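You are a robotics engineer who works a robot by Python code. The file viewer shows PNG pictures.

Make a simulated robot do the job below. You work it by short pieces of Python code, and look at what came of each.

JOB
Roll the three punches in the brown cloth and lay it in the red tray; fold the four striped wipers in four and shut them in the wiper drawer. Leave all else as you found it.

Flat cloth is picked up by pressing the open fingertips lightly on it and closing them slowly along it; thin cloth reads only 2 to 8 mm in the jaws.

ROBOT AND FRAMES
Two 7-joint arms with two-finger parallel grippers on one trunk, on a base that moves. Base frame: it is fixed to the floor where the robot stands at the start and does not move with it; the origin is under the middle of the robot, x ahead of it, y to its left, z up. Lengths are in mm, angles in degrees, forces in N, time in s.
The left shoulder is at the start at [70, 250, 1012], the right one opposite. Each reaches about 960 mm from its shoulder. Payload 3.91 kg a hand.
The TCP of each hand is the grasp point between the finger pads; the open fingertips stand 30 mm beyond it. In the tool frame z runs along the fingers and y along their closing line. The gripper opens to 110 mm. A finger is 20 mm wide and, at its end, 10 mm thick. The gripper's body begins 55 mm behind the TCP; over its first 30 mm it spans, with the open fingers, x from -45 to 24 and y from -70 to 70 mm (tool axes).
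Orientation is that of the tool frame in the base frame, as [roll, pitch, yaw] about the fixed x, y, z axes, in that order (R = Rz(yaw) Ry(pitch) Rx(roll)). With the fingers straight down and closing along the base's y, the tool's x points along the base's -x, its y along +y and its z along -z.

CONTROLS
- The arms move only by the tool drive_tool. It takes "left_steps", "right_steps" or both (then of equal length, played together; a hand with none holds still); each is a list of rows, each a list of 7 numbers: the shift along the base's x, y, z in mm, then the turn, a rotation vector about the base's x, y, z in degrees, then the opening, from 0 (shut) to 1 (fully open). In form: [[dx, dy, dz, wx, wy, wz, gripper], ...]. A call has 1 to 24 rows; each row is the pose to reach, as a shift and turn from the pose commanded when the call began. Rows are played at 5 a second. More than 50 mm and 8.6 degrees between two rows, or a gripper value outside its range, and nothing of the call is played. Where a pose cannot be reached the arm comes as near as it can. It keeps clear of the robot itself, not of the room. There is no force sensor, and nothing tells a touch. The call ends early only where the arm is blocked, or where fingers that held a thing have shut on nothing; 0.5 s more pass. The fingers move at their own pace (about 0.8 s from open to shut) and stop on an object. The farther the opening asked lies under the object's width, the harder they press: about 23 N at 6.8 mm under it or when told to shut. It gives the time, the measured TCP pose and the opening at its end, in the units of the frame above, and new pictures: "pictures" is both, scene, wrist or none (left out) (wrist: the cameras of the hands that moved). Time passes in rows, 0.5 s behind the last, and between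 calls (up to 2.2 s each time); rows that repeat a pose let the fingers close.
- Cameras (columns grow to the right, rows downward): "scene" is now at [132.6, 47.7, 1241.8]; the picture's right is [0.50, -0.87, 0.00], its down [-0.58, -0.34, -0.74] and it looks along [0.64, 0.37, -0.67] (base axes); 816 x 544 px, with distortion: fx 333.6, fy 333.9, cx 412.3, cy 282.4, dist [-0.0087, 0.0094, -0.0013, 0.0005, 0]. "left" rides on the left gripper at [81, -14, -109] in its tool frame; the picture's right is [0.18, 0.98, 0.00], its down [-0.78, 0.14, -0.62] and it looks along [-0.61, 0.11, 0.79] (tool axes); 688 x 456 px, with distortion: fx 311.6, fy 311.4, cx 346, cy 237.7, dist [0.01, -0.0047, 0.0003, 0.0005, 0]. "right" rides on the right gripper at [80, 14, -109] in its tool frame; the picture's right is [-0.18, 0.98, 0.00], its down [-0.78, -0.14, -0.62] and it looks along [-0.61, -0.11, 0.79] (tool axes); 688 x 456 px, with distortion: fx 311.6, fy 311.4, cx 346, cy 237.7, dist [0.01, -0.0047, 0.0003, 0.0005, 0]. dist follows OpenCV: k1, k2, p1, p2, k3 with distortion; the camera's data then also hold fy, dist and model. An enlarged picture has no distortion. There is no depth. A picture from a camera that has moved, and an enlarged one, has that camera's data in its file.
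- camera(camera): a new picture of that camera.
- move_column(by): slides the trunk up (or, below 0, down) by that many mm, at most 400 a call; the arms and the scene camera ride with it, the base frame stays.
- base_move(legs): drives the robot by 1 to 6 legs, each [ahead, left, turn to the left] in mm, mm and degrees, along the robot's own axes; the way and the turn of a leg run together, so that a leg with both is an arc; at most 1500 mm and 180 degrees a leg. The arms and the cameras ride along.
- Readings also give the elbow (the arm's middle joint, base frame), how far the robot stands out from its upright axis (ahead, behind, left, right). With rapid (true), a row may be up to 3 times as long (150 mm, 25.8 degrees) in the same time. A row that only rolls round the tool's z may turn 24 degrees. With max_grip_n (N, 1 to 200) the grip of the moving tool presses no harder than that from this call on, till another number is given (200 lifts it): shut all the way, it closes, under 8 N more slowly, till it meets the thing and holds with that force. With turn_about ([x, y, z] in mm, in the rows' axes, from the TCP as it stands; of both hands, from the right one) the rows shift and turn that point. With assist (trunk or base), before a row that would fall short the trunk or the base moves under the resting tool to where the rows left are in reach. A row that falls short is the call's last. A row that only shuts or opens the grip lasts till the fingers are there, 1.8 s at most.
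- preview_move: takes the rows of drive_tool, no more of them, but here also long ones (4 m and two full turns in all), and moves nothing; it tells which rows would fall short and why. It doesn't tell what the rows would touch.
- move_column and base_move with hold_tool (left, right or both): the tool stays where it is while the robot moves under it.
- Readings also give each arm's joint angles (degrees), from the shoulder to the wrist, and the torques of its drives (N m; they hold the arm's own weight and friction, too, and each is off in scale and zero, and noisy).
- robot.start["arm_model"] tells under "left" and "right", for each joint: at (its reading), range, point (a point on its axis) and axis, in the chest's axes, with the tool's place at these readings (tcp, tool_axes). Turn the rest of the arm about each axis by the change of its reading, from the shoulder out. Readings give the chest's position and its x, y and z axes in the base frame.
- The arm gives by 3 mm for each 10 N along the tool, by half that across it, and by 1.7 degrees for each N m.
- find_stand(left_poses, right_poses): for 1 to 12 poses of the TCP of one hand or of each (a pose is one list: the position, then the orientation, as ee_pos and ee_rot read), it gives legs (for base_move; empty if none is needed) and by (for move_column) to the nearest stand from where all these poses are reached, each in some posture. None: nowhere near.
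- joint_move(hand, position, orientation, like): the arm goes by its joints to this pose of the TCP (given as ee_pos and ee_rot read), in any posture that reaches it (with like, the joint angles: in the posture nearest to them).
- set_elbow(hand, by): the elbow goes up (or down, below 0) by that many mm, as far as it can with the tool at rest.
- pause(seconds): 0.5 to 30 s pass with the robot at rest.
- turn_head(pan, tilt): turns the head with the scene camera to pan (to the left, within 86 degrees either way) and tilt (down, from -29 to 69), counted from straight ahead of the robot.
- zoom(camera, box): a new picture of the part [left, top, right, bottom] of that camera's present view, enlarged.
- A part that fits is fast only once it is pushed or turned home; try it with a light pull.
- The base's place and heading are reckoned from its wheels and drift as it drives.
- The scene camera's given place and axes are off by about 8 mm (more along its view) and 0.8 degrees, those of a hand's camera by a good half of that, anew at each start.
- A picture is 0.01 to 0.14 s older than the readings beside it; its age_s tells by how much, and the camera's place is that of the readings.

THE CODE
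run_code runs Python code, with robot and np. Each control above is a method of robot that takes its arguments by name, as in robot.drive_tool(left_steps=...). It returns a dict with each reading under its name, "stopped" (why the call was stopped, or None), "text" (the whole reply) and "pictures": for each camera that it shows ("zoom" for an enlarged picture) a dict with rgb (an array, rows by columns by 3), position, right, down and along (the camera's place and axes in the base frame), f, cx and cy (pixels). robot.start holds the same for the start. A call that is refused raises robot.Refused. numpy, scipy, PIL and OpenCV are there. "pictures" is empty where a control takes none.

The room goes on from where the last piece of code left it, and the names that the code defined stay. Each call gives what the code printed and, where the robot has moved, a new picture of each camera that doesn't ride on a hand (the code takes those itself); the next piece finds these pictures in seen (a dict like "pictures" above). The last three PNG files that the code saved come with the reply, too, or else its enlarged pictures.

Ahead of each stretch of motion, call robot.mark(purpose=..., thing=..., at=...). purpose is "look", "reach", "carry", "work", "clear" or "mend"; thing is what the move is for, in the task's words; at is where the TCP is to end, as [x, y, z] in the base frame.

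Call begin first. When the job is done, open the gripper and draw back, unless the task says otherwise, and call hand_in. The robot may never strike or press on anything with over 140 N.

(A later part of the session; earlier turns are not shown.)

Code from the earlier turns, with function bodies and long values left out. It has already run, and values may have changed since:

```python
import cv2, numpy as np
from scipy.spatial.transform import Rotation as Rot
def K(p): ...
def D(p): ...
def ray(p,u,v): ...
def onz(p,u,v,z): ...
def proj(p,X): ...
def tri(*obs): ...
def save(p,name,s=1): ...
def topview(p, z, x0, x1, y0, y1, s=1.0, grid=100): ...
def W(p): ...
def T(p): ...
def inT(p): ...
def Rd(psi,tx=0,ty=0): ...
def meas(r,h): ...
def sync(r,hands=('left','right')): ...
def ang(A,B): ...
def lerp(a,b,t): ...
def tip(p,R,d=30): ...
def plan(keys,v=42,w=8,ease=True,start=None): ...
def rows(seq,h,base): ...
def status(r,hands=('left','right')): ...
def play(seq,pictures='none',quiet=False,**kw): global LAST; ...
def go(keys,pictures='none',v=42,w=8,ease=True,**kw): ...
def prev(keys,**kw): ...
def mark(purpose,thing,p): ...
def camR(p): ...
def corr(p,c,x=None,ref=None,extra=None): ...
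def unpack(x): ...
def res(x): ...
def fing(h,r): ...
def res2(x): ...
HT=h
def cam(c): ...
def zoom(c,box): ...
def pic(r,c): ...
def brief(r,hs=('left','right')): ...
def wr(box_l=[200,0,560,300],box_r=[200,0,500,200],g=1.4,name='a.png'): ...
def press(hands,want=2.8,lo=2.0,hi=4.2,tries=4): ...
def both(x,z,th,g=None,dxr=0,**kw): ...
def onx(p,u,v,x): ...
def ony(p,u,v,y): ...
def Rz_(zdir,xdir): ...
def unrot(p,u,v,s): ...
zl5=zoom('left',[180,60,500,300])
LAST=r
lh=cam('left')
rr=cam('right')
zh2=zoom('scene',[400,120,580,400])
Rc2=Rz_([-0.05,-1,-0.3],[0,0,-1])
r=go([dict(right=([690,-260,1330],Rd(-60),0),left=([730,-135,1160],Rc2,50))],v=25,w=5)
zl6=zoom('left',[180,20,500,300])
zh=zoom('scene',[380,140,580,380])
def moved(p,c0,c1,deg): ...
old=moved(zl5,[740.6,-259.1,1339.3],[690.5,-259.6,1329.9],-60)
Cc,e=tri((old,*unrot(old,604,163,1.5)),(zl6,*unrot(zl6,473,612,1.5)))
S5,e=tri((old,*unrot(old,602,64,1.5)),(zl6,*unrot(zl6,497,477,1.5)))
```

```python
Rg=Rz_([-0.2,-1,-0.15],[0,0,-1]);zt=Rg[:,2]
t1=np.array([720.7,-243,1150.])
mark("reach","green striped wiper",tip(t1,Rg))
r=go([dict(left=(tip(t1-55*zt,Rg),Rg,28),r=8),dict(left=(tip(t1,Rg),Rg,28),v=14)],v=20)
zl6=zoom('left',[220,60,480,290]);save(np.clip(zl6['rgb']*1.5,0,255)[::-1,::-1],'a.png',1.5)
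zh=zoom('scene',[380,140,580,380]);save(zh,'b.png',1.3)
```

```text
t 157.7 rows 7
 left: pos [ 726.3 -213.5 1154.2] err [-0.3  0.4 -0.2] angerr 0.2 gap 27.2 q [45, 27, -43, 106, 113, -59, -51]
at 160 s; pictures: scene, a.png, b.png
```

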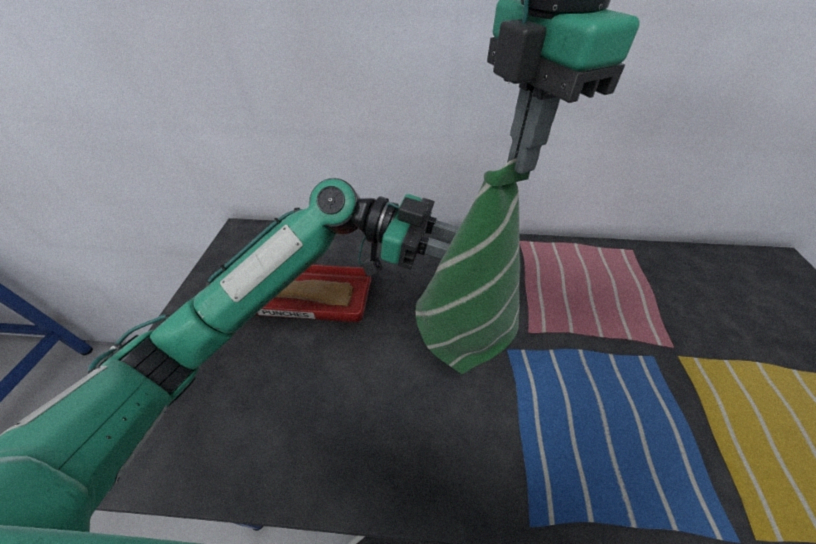

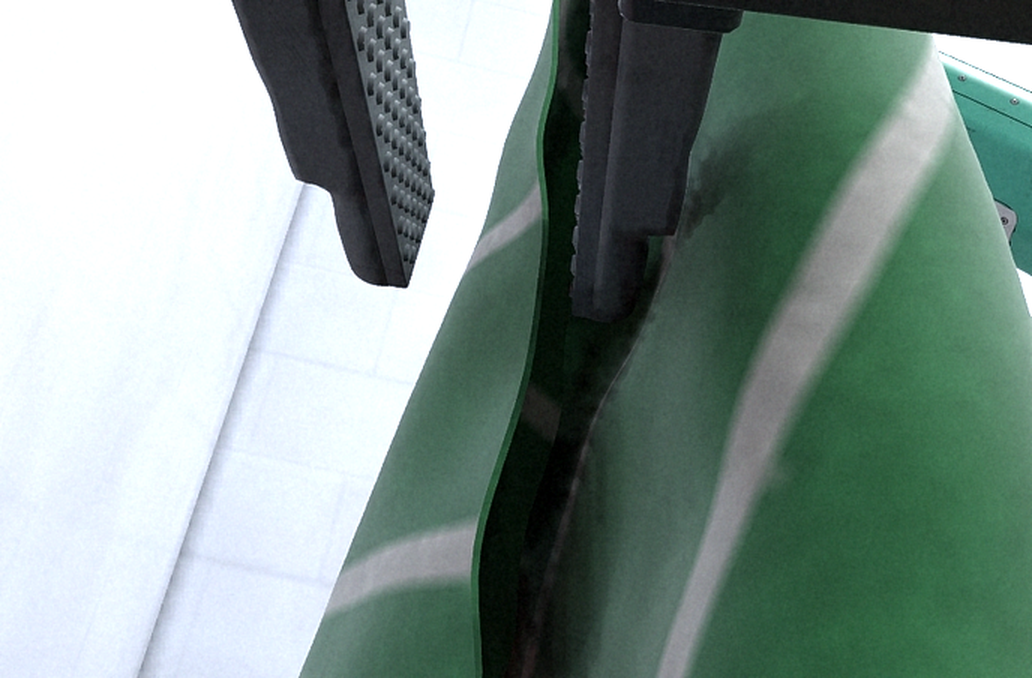

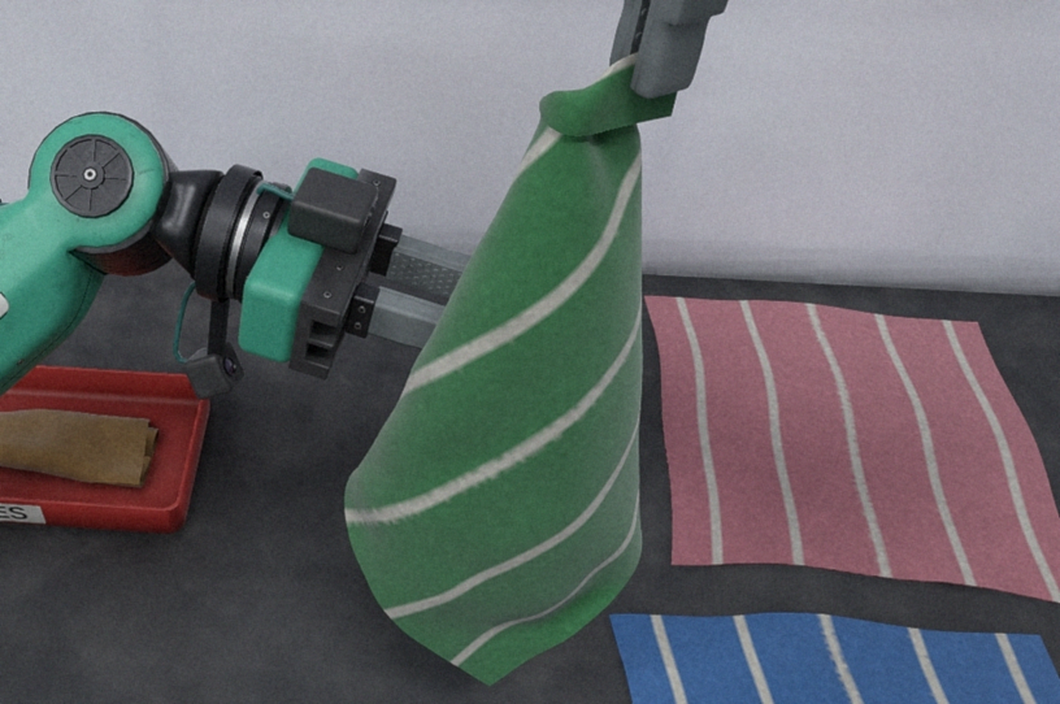

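```python
for zz_ in(1155,1158): print(onz(zl6,*unrot(zl6,541,200,1.5),zz_))
t2=np.array([721.5,-238,1084.])
mark("reach","green striped wiper",tip(t2,Rg))
r=go([dict(left=(tip(t2,Rg),Rg,24),v=14)])
zl7=zoom('left',[220,60,480,290]);save(np.clip(zl7['rgb']*1.5,0,255)[::-1,::-1],'a.png',1.5)
```

```text
[ 716.4 -228.8 1155. ]
[ 715.7 -235.  1158. ]
t 161.9 rows 6
 left: pos [ 727.3 -208.5 1087.6] err [-0.1  0.4 -0.8] angerr 0.1 gap 24.1 q [39, 27, -44, 103, 114, -59, -60]
at 162 s; pictures: scene, a.png
```

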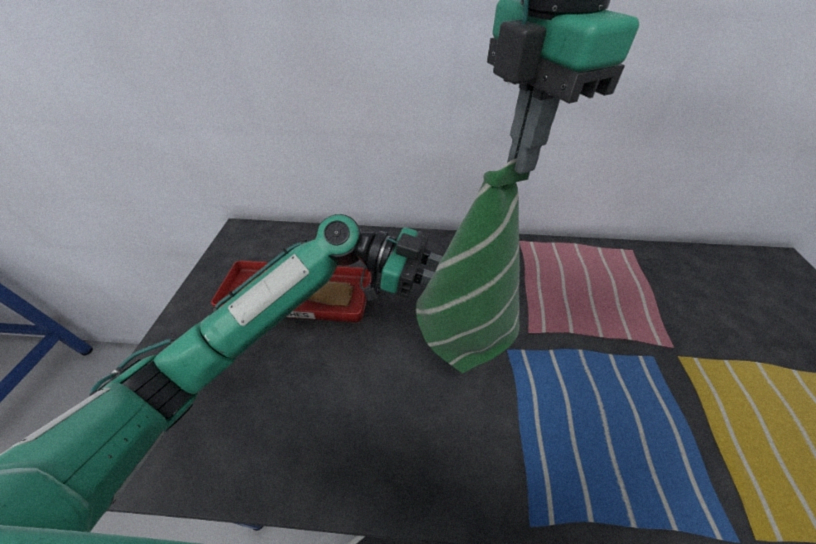

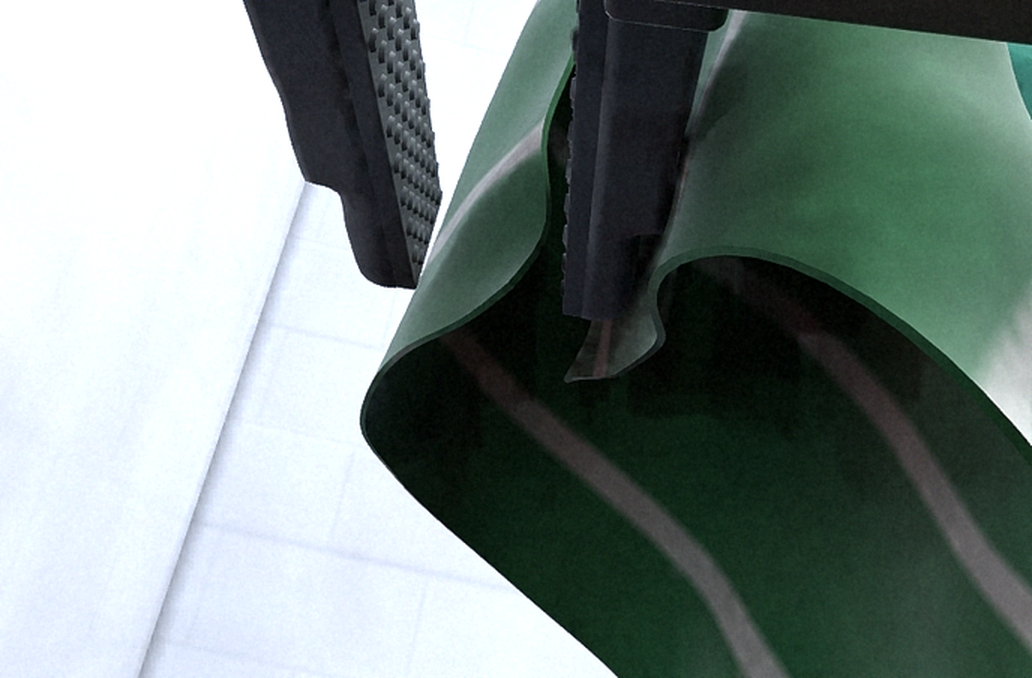

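```python
p,R=meas(LAST,'left')
for nm,uv,zz_ in(('C',(530,262),1072),('S5',(541,135),1101)):
    X=onz(zl7,*unrot(zl7,*uv,1.5),zz_);print(nm,X,'tool',R.T@(X-p))
mark("reach","green striped wiper",tip(t2+9*zt,Rg))
r=go([dict(left=(tip(t2+9*zt+[-3,0,1],Rg),Rg,22),v=10),dict(left=(tip(t2+9*zt+[-4,0,1],Rg),Rg,0),gv=8)],ease=False)
zl7=zoom('left',[220,60,480,290]);save(np.clip(zl7['rgb']*1.5,0,255)[::-1,::-1],'a.png',1.5)
```

```text
C [ 718.6 -208.4 1072. ] tool [15.2 -8.4  3.8]
S5 [ 719.2 -224.4 1101. ] tool [-15.7  -4.7  15. ]
t 163.7 rows 4
 left: pos [ 721.6 -217.5 1087.9] err [ 0.1  0.1 -0.2] angerr 0.1 gap 2.1 q [39, 27, -45, 104, 113, -58, -59]
at 164 s; pictures: scene, a.png
```

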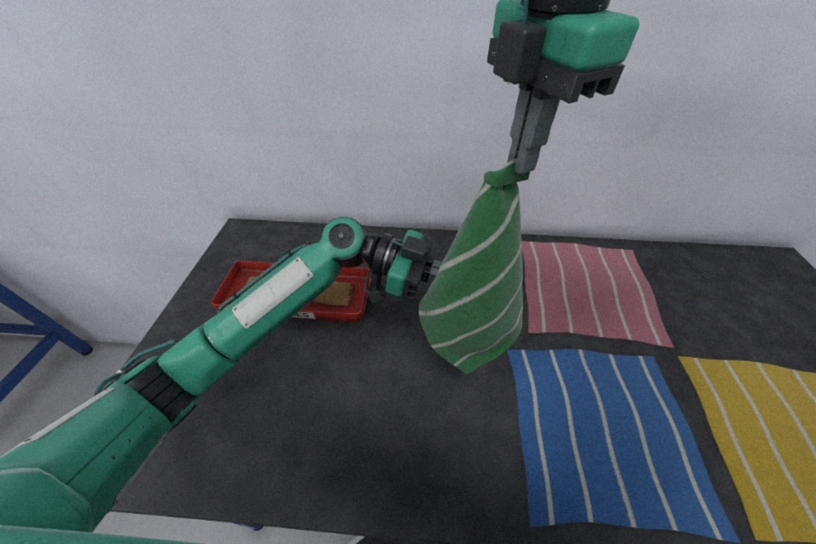

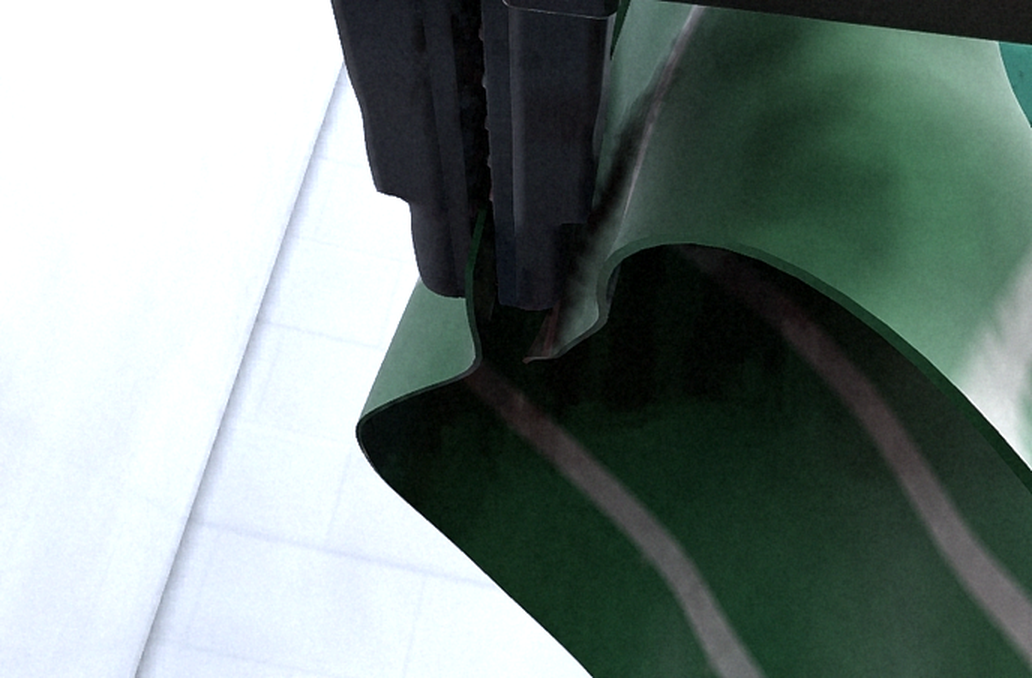

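```python
mark("work","green striped wiper",[700,-30,1255])
ks=[dict(left=(tip([724,-170,1115],Rd(90,-55,0)),Rd(90,-55,0),0),right=([695,-262,1325],Rd(-45),0),r=40),
    dict(left=(tip([700,-28,1225],Rd(90)),Rd(90),0),right=([700,-260,1255],Rd(0),0))]
print(Rd(90,-55,0)[:,2]);seq=plan(ks,v=26,w=6)
print([round(float(np.linalg.norm(q['left'][0]+30*q['left'][1][:,2]-q['right'][0]-30*q['right'][1][:,2]))) for q in seq])
prev(ks,v=26,w=6)
r=go(ks,v=26,w=6)
zh=zoom('scene',[330,150,590,400]);save(zh,'b.png',1.3)
```

```text
[ 0.  -0.8 -0.6]
[215, 210, 206, 203, 199, 195, 190, 186, 184, 186, 191, 199, 210, 223, 232]
15 rows: every row is in reach
t 167.7 rows 15
 left: pos [ 700.1  -27.6 1254.8] err [ 0.1  0.4 -0.2] angerr 0.1 gap 2.1 q [98, 41, -72, 113, 105, -109, -14]
 right: pos [ 700.  -259.  1255.3] err [0.  1.  0.3] angerr 0.2 gap 2.5 q [116, 29, -94, 108, -66, 92, 78]
at 169 s; pictures: scene, b.png
```

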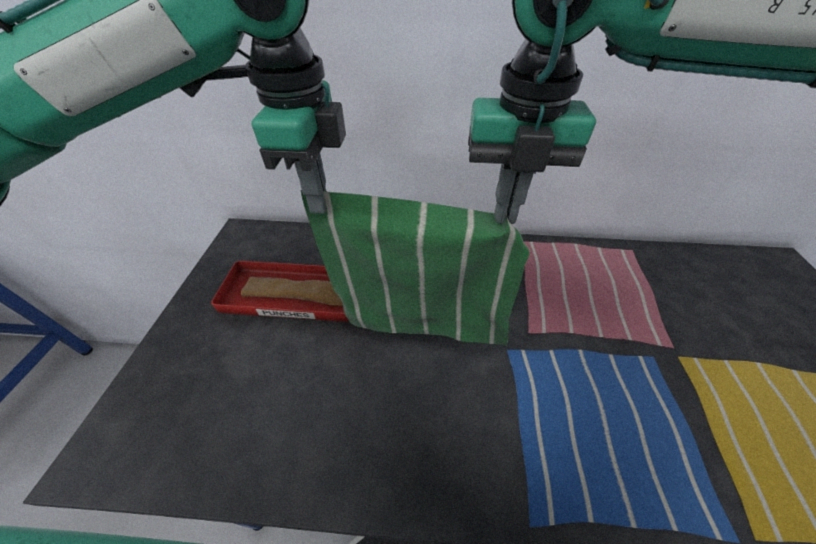

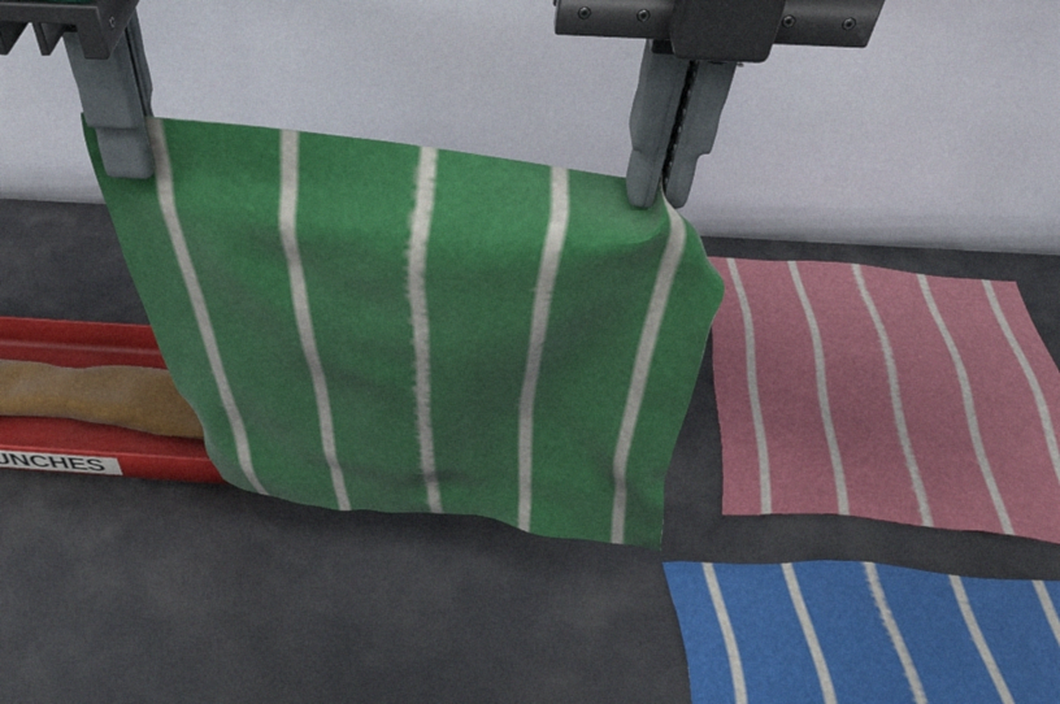

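```python
zh=zoom('scene',[330,150,590,400]);zh=zoom('scene',[290,170,560,360]);save(zh,'b.png',1.3)
sg=cam('scene')
for nm,uv in(('tl',(302,193)),('t1',(328,193)),('t3',(424,202)),('t4',(472,210)),('b1',(361,327)),('b3',(428,335)),('b5',(493,343)),('br',(508,344))): print(nm,onx(sg,*uv,700))
lh=cam('left');rr=cam('right');save(np.hstack([lh['rgb'],rr['rgb']]),'a.png',1.2)
save(topview(sg,HT+1,400,1120,-1000,50,1,100),'c.png')
```

```text
tl [ 700.   -11.9 1246.4]
t1 [ 700.   -45.  1248.3]
t3 [ 700.  -162.8 1242.3]
t4 [ 700.  -221.7 1234.3]
b1 [700.  -51.4 957.5]
b3 [ 700.  -177.6  947.4]
b5 [ 700.  -300.2  936.5]
br [ 700.  -328.   936.9]
at 170 s; pictures: b.png, a.png, c.png
```

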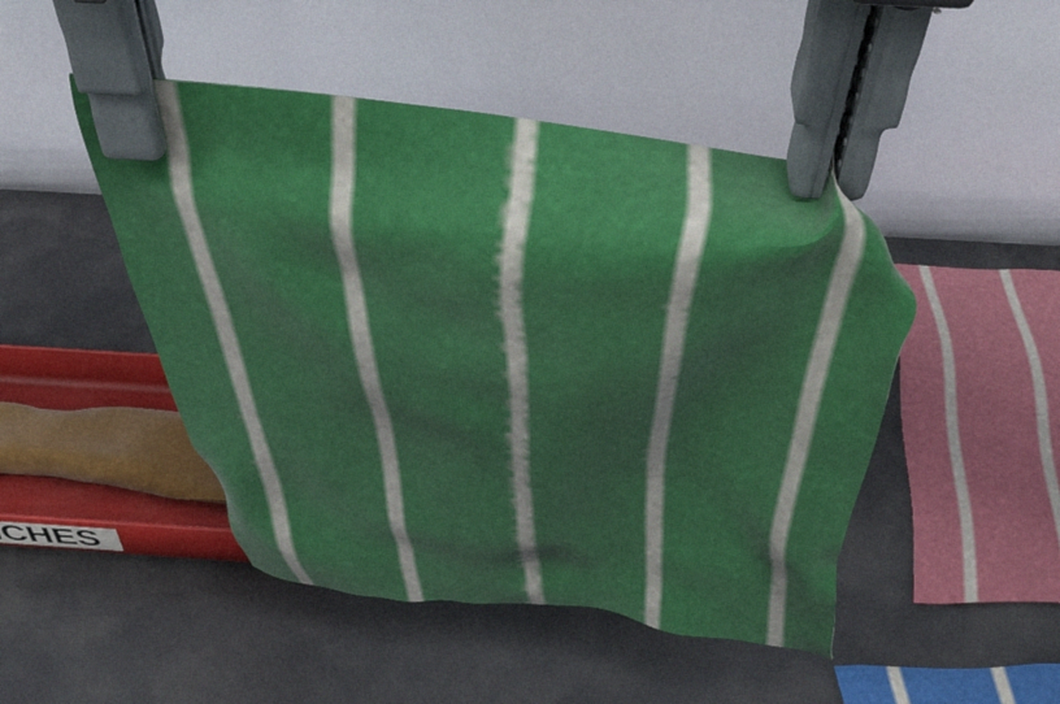

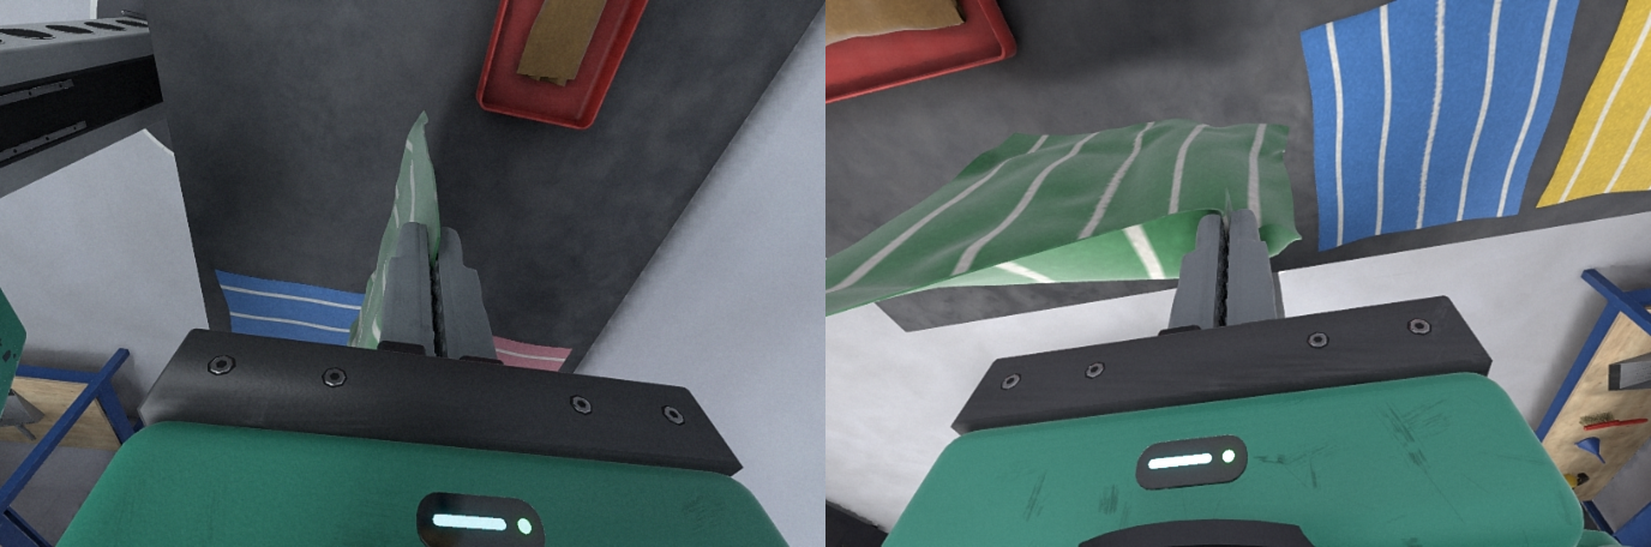

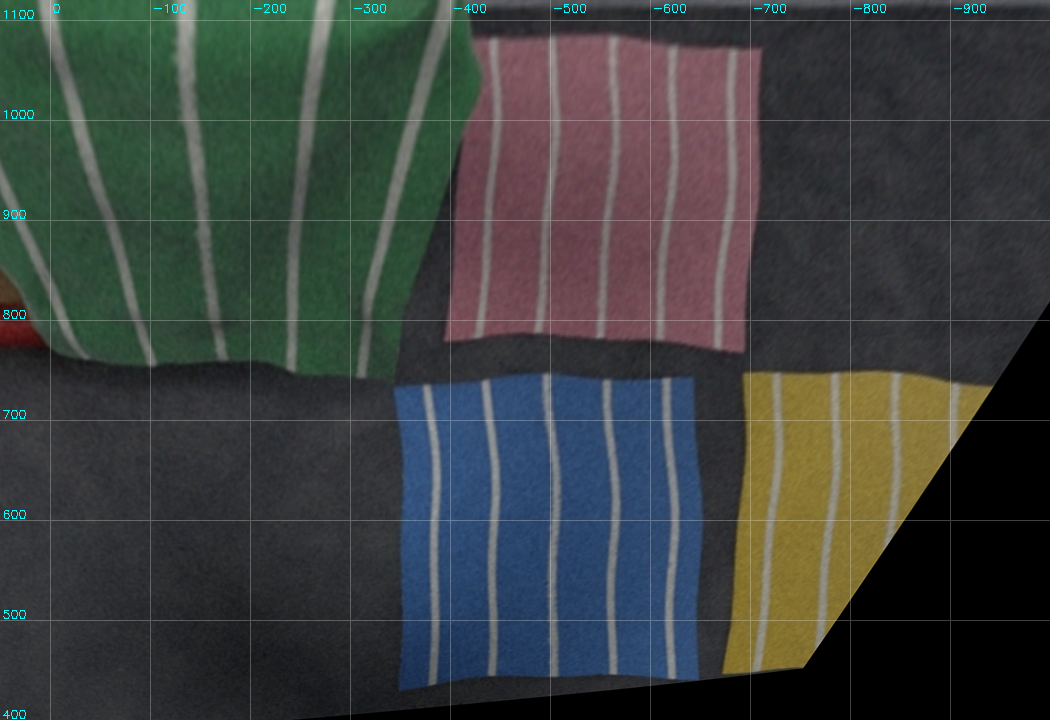

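```python
def g2(x,z,th=0,gl=None,gr=None,dl=(0,0,0),dr=(0,0,0),**kw):
    Rl_=Rd(90,0,th);Rr_=Rd(0)
    return dict(left=(tip(np.array([x,-14,z-14])+dl,Rl_),Rl_,gl),right=(tip(np.array([x,-247,z])+dr,Rr_),Rr_,gr),**kw)
mark("work","green striped wiper",[550,-130,1030])
ks=[g2(738,1185,r=15),g2(715,1148,v=20,r=10),g2(548,1000,v=22)]
r=go(ks,v=25,pictures='both')
sg=pic(r,'scene');rr=pic(r,'right');lh=pic(r,'left')
save(np.hstack([topview(sg,HT+2,480,800,-380,60,1.6,50),topview(rr,HT+2,480,800,-380,60,1.6,50)]),'a.png');save(np.hstack([lh['rgb'],rr['rgb']]),'b.png',1.2)
```

```text
t 173.3 rows 16
 left: pos [ 547.3  -13.3 1015.8] err [-0.7  0.7 -0.2] angerr 0.3 gap 2.1 q [79, 51, -93, 143, 76, -89, 3]
 right: pos [ 549.  -246.  1029.5] err [ 1.   1.  -0.5] angerr 0.4 gap 2.5 q [99, 24, -108, 135, -94, 73, 110]
at 174 s; pictures: scene, a.png, b.png
```

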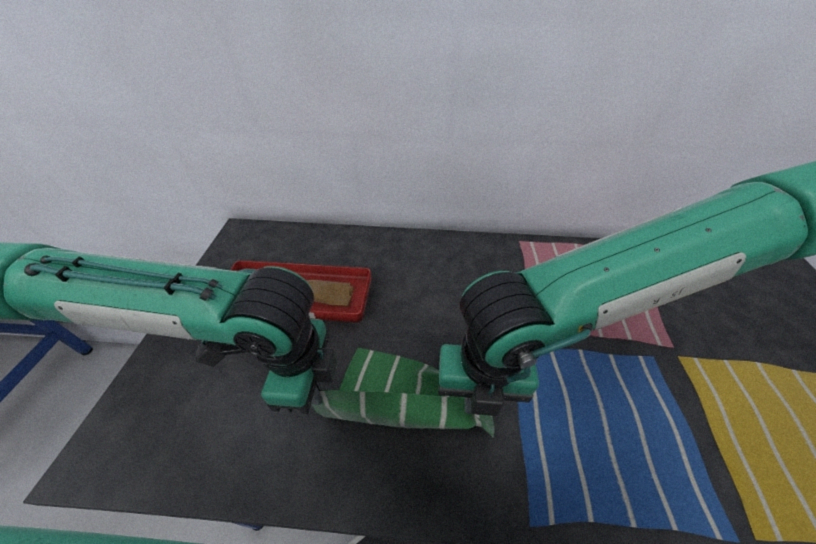

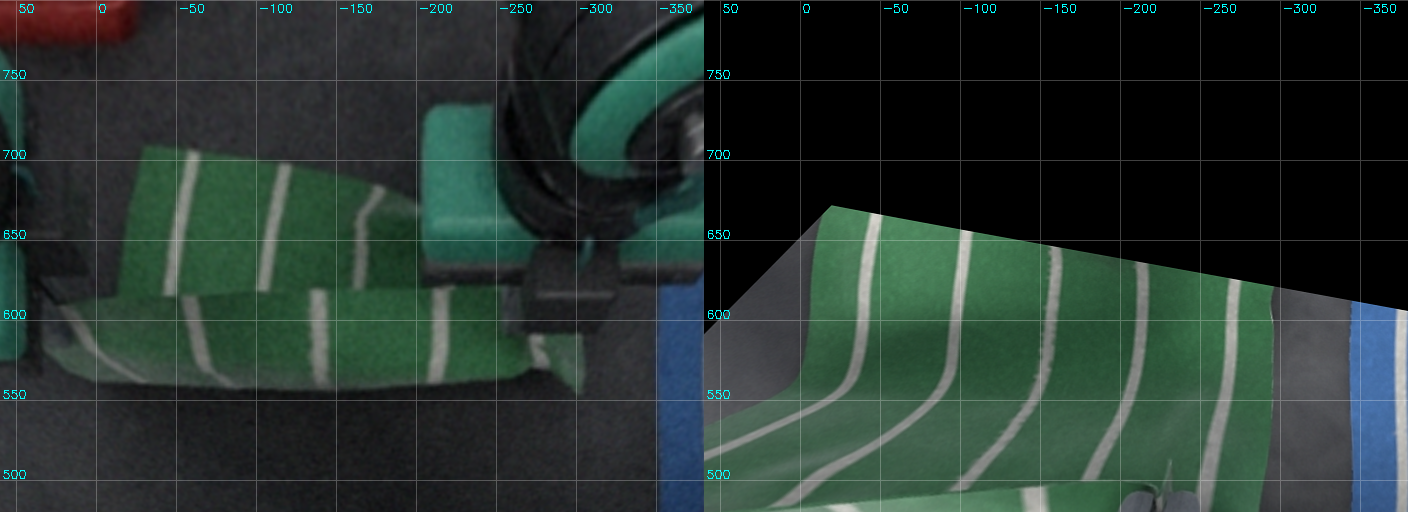

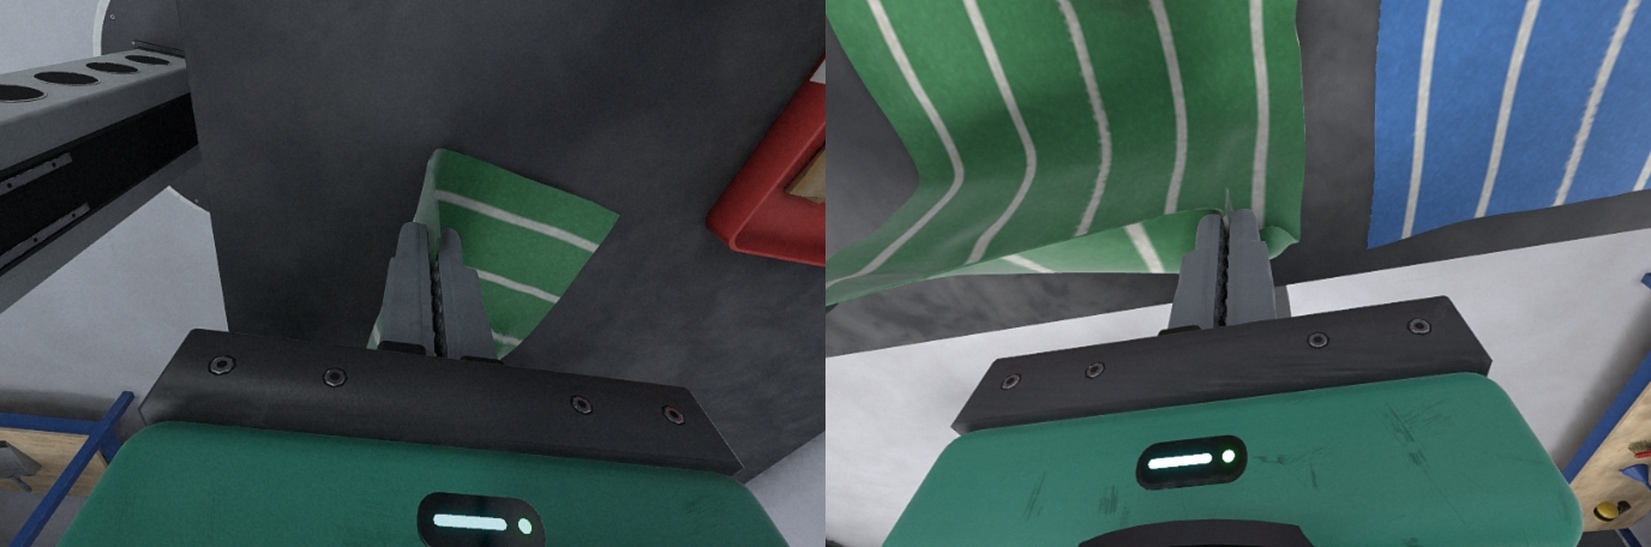

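```python
zh=zoom('scene',[320,330,540,450]);save(zh,'a.png',1.4)
zr=zoom('right',[200,0,450,120]);save(zr,'b.png',1.4)
```

```text
at 174 s; pictures: a.png, b.png
```

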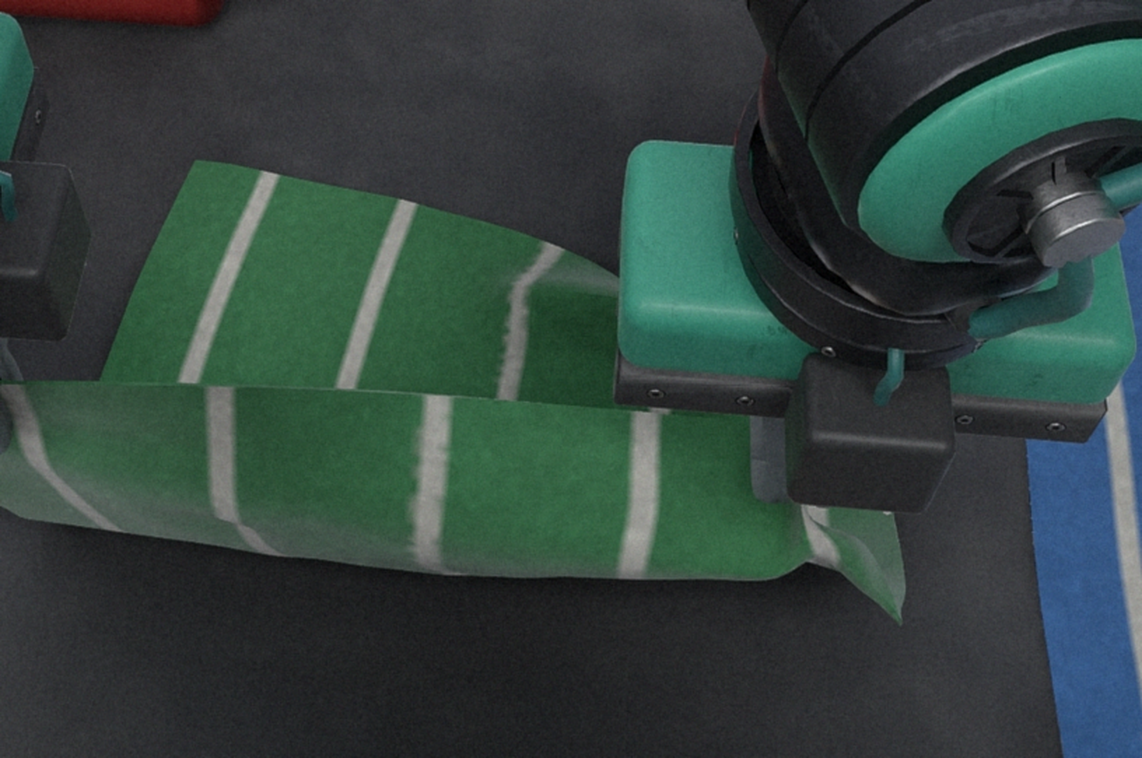

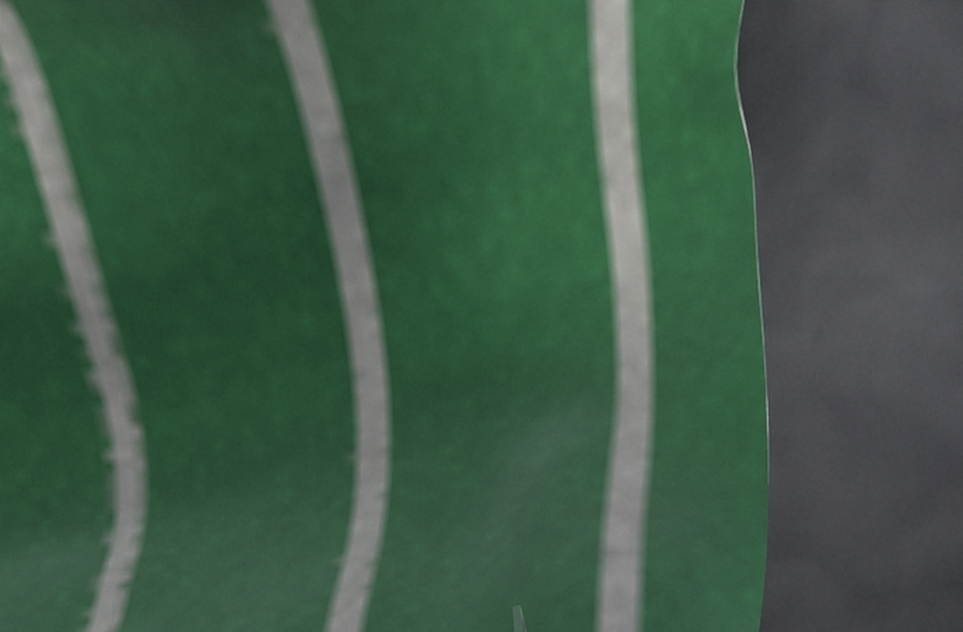

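```python
def g2(x,z,th=0,gl=None,gr=None,dl=(0,0,0),dr=(0,0,0),**kw):
    Rl_=Rd(90,0,th);Rr_=Rd(0)
    return dict(left=(tip(np.array([x,-28,z-12])+dl,Rl_),Rl_,gl),right=(tip(np.array([x,-261,z])+dr,Rr_),Rr_,gr),**kw)
mark("mend","green striped wiper",[800,-145,1230])
r=go([g2(640,1130,r=40),g2(800,1205)],v=35,quiet=True)
robot.pause(seconds=1.0)
sg=cam('scene');save(zoom('scene',[310,150,580,350]),'a.png',1.2);lh=cam('left');rr=cam('right');save(np.hstack([lh['rgb'],rr['rgb']]),'b.png',1.2)
```

```text
at 180 s; pictures: scene, a.png, b.png
```

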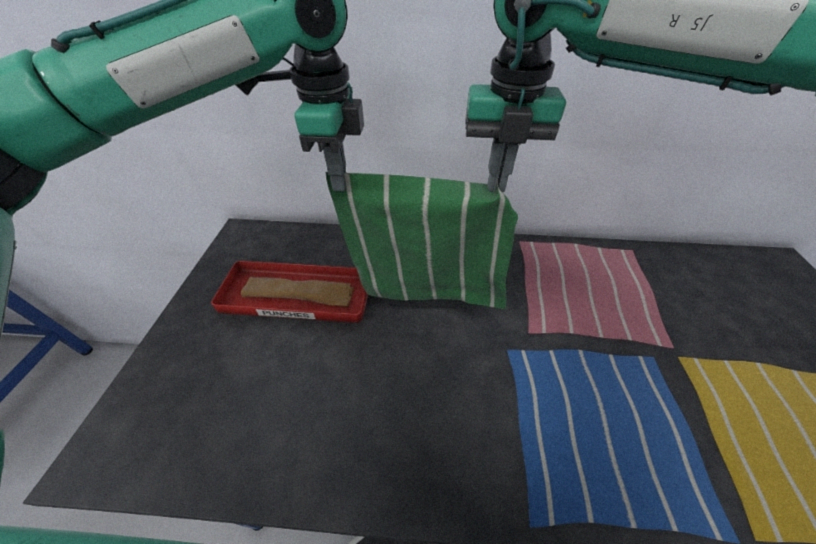

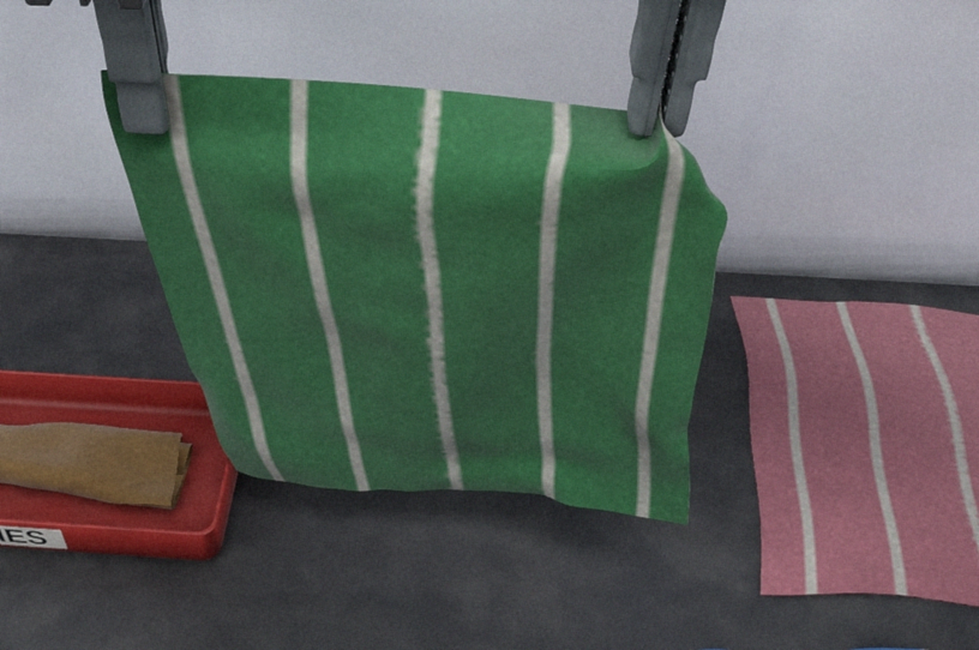

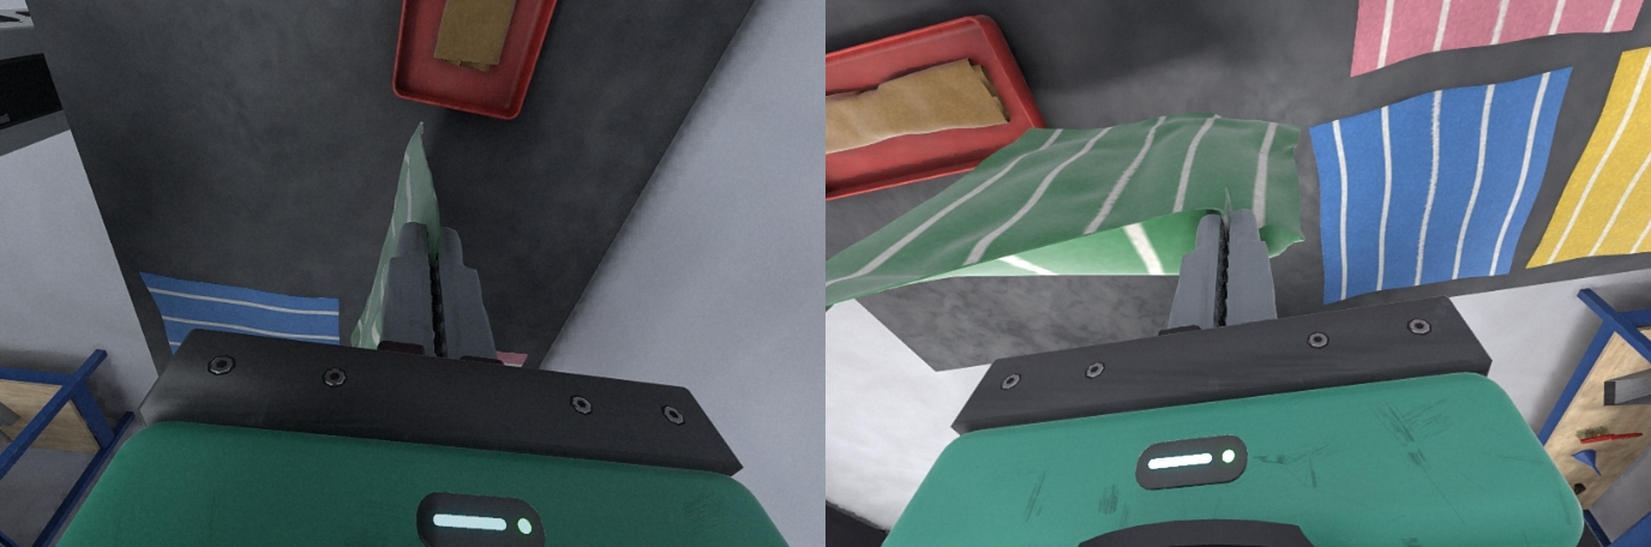

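```python
f=1/1.2
print('br',tri((sg,506,307.5),(rr,(1300-826)*f,128*f)),'b5',tri((sg,493,306),(rr,(1272-826)*f,124*f)),'b3',tri((sg,435,299),(rr,(1163-826)*f,117*f)))
print('bl',tri((sg,369,295),(rr,(1030-826)*f,127*f),(lh,422*f,122*f)))
```

```text
br (array([ 766.7, -320.8,  962.9]), [4.286691974579273, 4.286691974579171]) b5 (array([ 773.4, -295.7,  957. ]), [5.878629036909544, 5.87862903690969]) b3 (array([ 795.8, -183.9,  939.2]), [3.2899194036591073, 3.2899194036591703])
bl (array([806.1, -42.3, 930.1]), [5.513318709749033, 7.827420184607888, 3.048266414631529])
at 180 s; pictures: none, as the robot has not moved
```

```python
mark("mend","green striped wiper",[556,-145,1030])
r=go([g2(822,1165,r=10,v=20),g2(690,1134,v=28,r=20),g2(556,1000,v=22)],pictures='both')
sg=pic(r,'scene');rr=pic(r,'right');lh=pic(r,'left')
save(np.hstack([topview(sg,HT+2,480,800,-380,60,1.6,50),topview(rr,HT+2,480,800,-380,60,1.6,50)]),'a.png');save(np.hstack([lh['rgb'],rr['rgb']]),'b.png',1.2)
zh=zoom('scene',[320,330,540,450]);save(zh,'c.png',1.2)
```

```text
t 183.4 rows 17
 left: pos [ 556.4  -27.9 1017.8] err [ 0.4  0.1 -0.2] angerr 0.3 gap 2.1 q [80, 48, -92, 142, 77, -89, 4]
 right: pos [ 558.1 -260.4 1030.6] err [2.1 0.6 0.6] angerr 0.3 gap 2.5 q [99, 27, -108, 135, -94, 74, 107]
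at 184 s; pictures: scene, a.png, b.png, c.png
```

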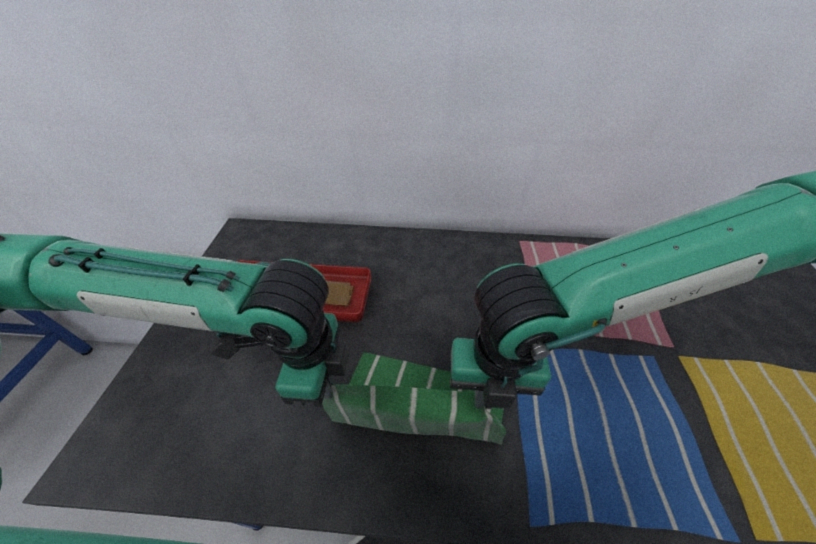

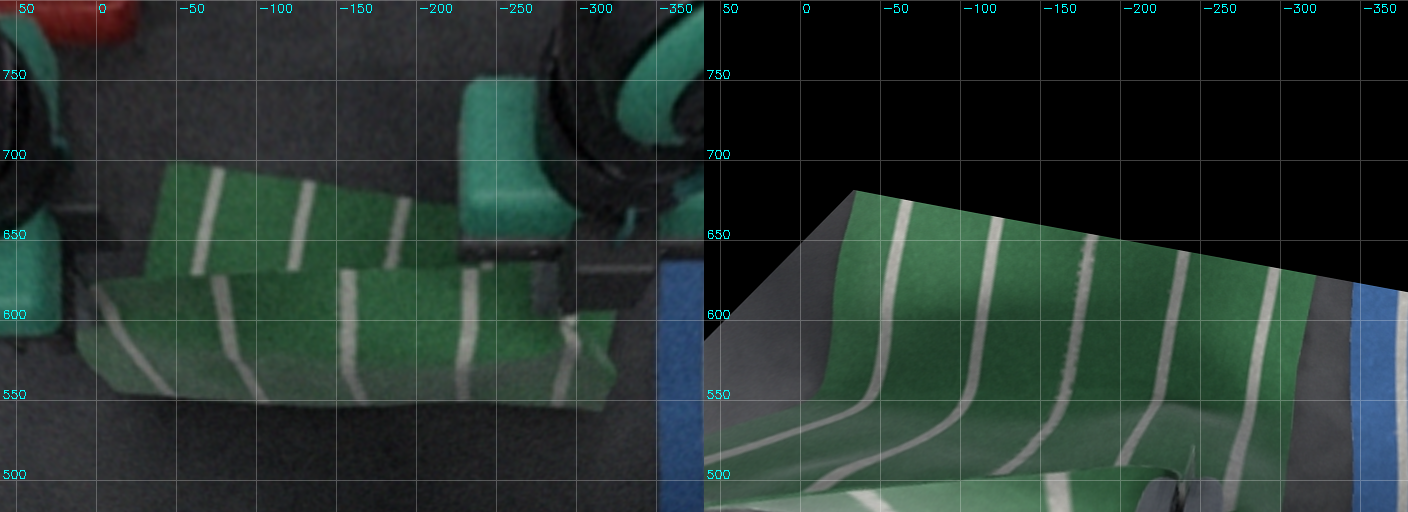

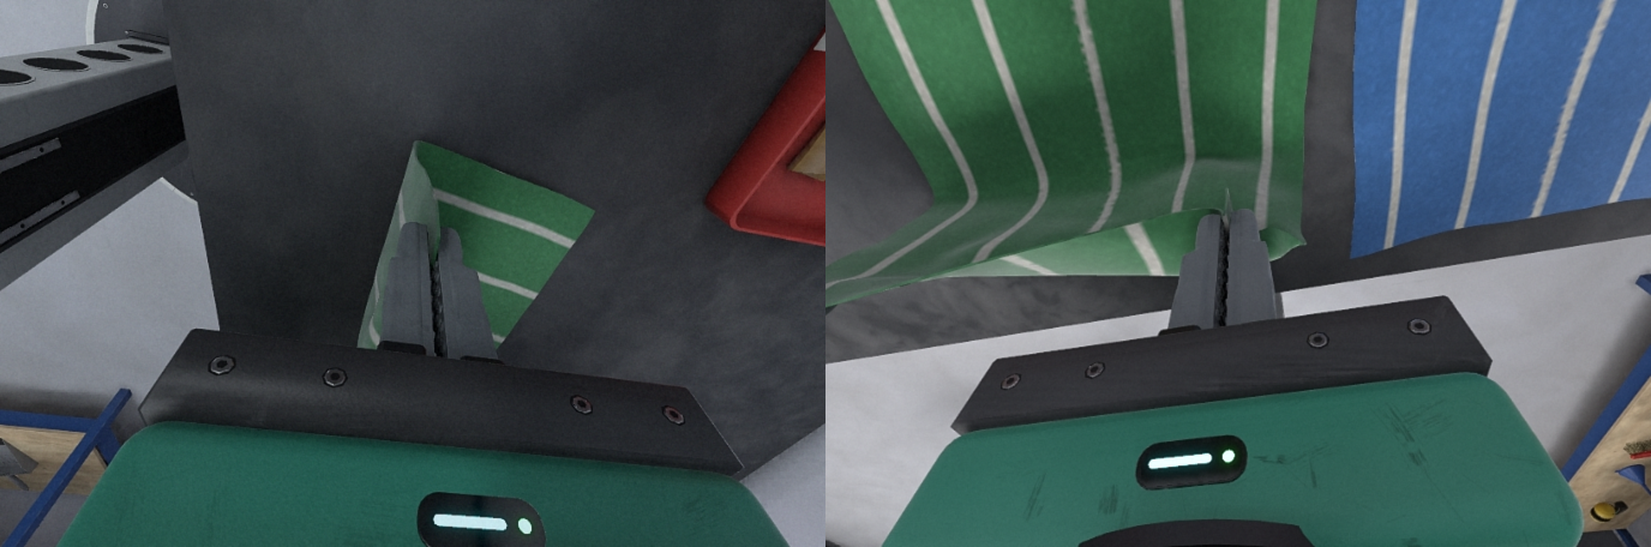

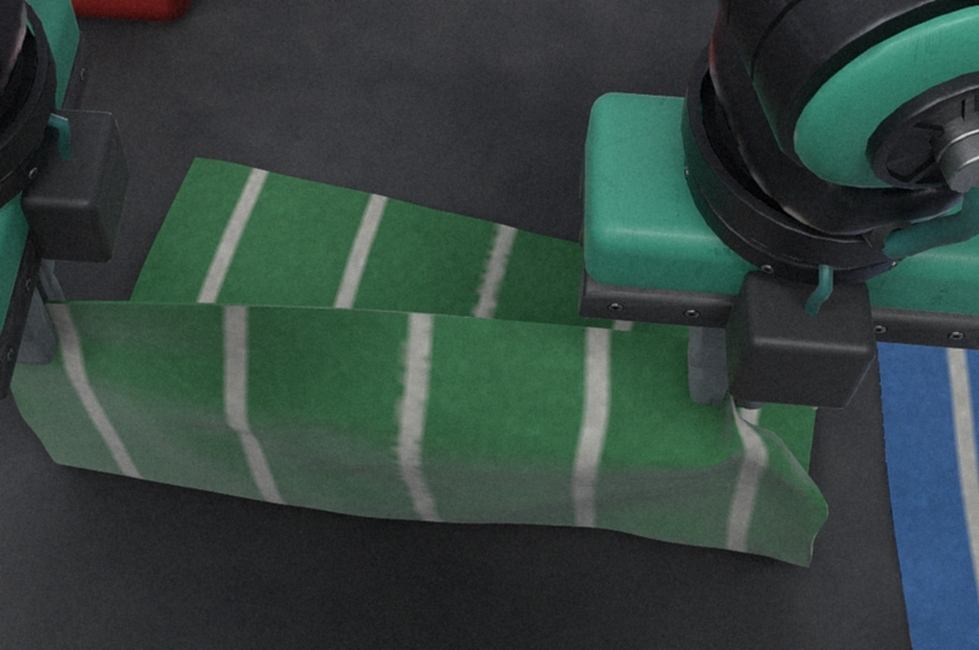

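```python
print(onz(lh,594/1.2,211/1.2,HT+2),onz(lh,573/1.2,246/1.2,HT+2),onz(lh,535/1.2,298/1.2,HT+2))
def Rt(psi,th):   # tilt about the tool's own x axis direction; th>0 leans the wrist toward azimuth psi-90
    R=Rd(psi);return Rot.from_rotvec(np.radians(th)*R[:,0]).as_matrix()@R
print(Rt(81.5,35)[:,2])
def g3(pl,pr,th,yaw,gl=None,gr=None,**kw):
    Rl_=Rt(90+yaw,th);Rr_=Rd(yaw)
    return dict(left=(tip(pl,Rl_),Rl_,gl),right=(tip(pr,Rr_),Rr_,gr),**kw)
ks=[g3([618,-42,962],[600,-274,968],16,-5,r=25),g3([660,-52,915],[638,-283,915],30,-8,r=15),g3([674,-55,882],[649,-286,872],35,-8.5,v=12)]
prev(ks,v=22,w=6)
mark("work","green striped wiper",[660,-170,905])
r=go(ks,v=22,w=6,pictures='both')
sg=pic(r,'scene');rr=pic(r,'right');lh=pic(r,'left')
zh=zoom('scene',[320,320,540,470]);save(topview(zh,HT+4,470,760,-380,20,2.2,50),'a.png');save(np.hstack([lh['rgb'],rr['rgb']]),'b.png',1.2)
```

```text
[693.5 -48.8 864.5] [691.5 -80.7 864.5] [ 682.1 -138.1  864.5]
[-0.6  0.1 -0.8]
12 rows: every row is in reach
t 186.3 rows 12
 left: pos [690.3 -58.5 906.9] err [-0.7 -1.   0.3] angerr 0.4 gap 2.1 q [72, 30, -95, 91, 102, -97, -36]
 right: pos [ 650.7 -285.1  902.9] err [1.7 0.9 0.9] angerr 0.4 gap 2.5 q [88, 29, -118, 117, -106, 66, 100]
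at 186 s; pictures: scene, a.png, b.png
```

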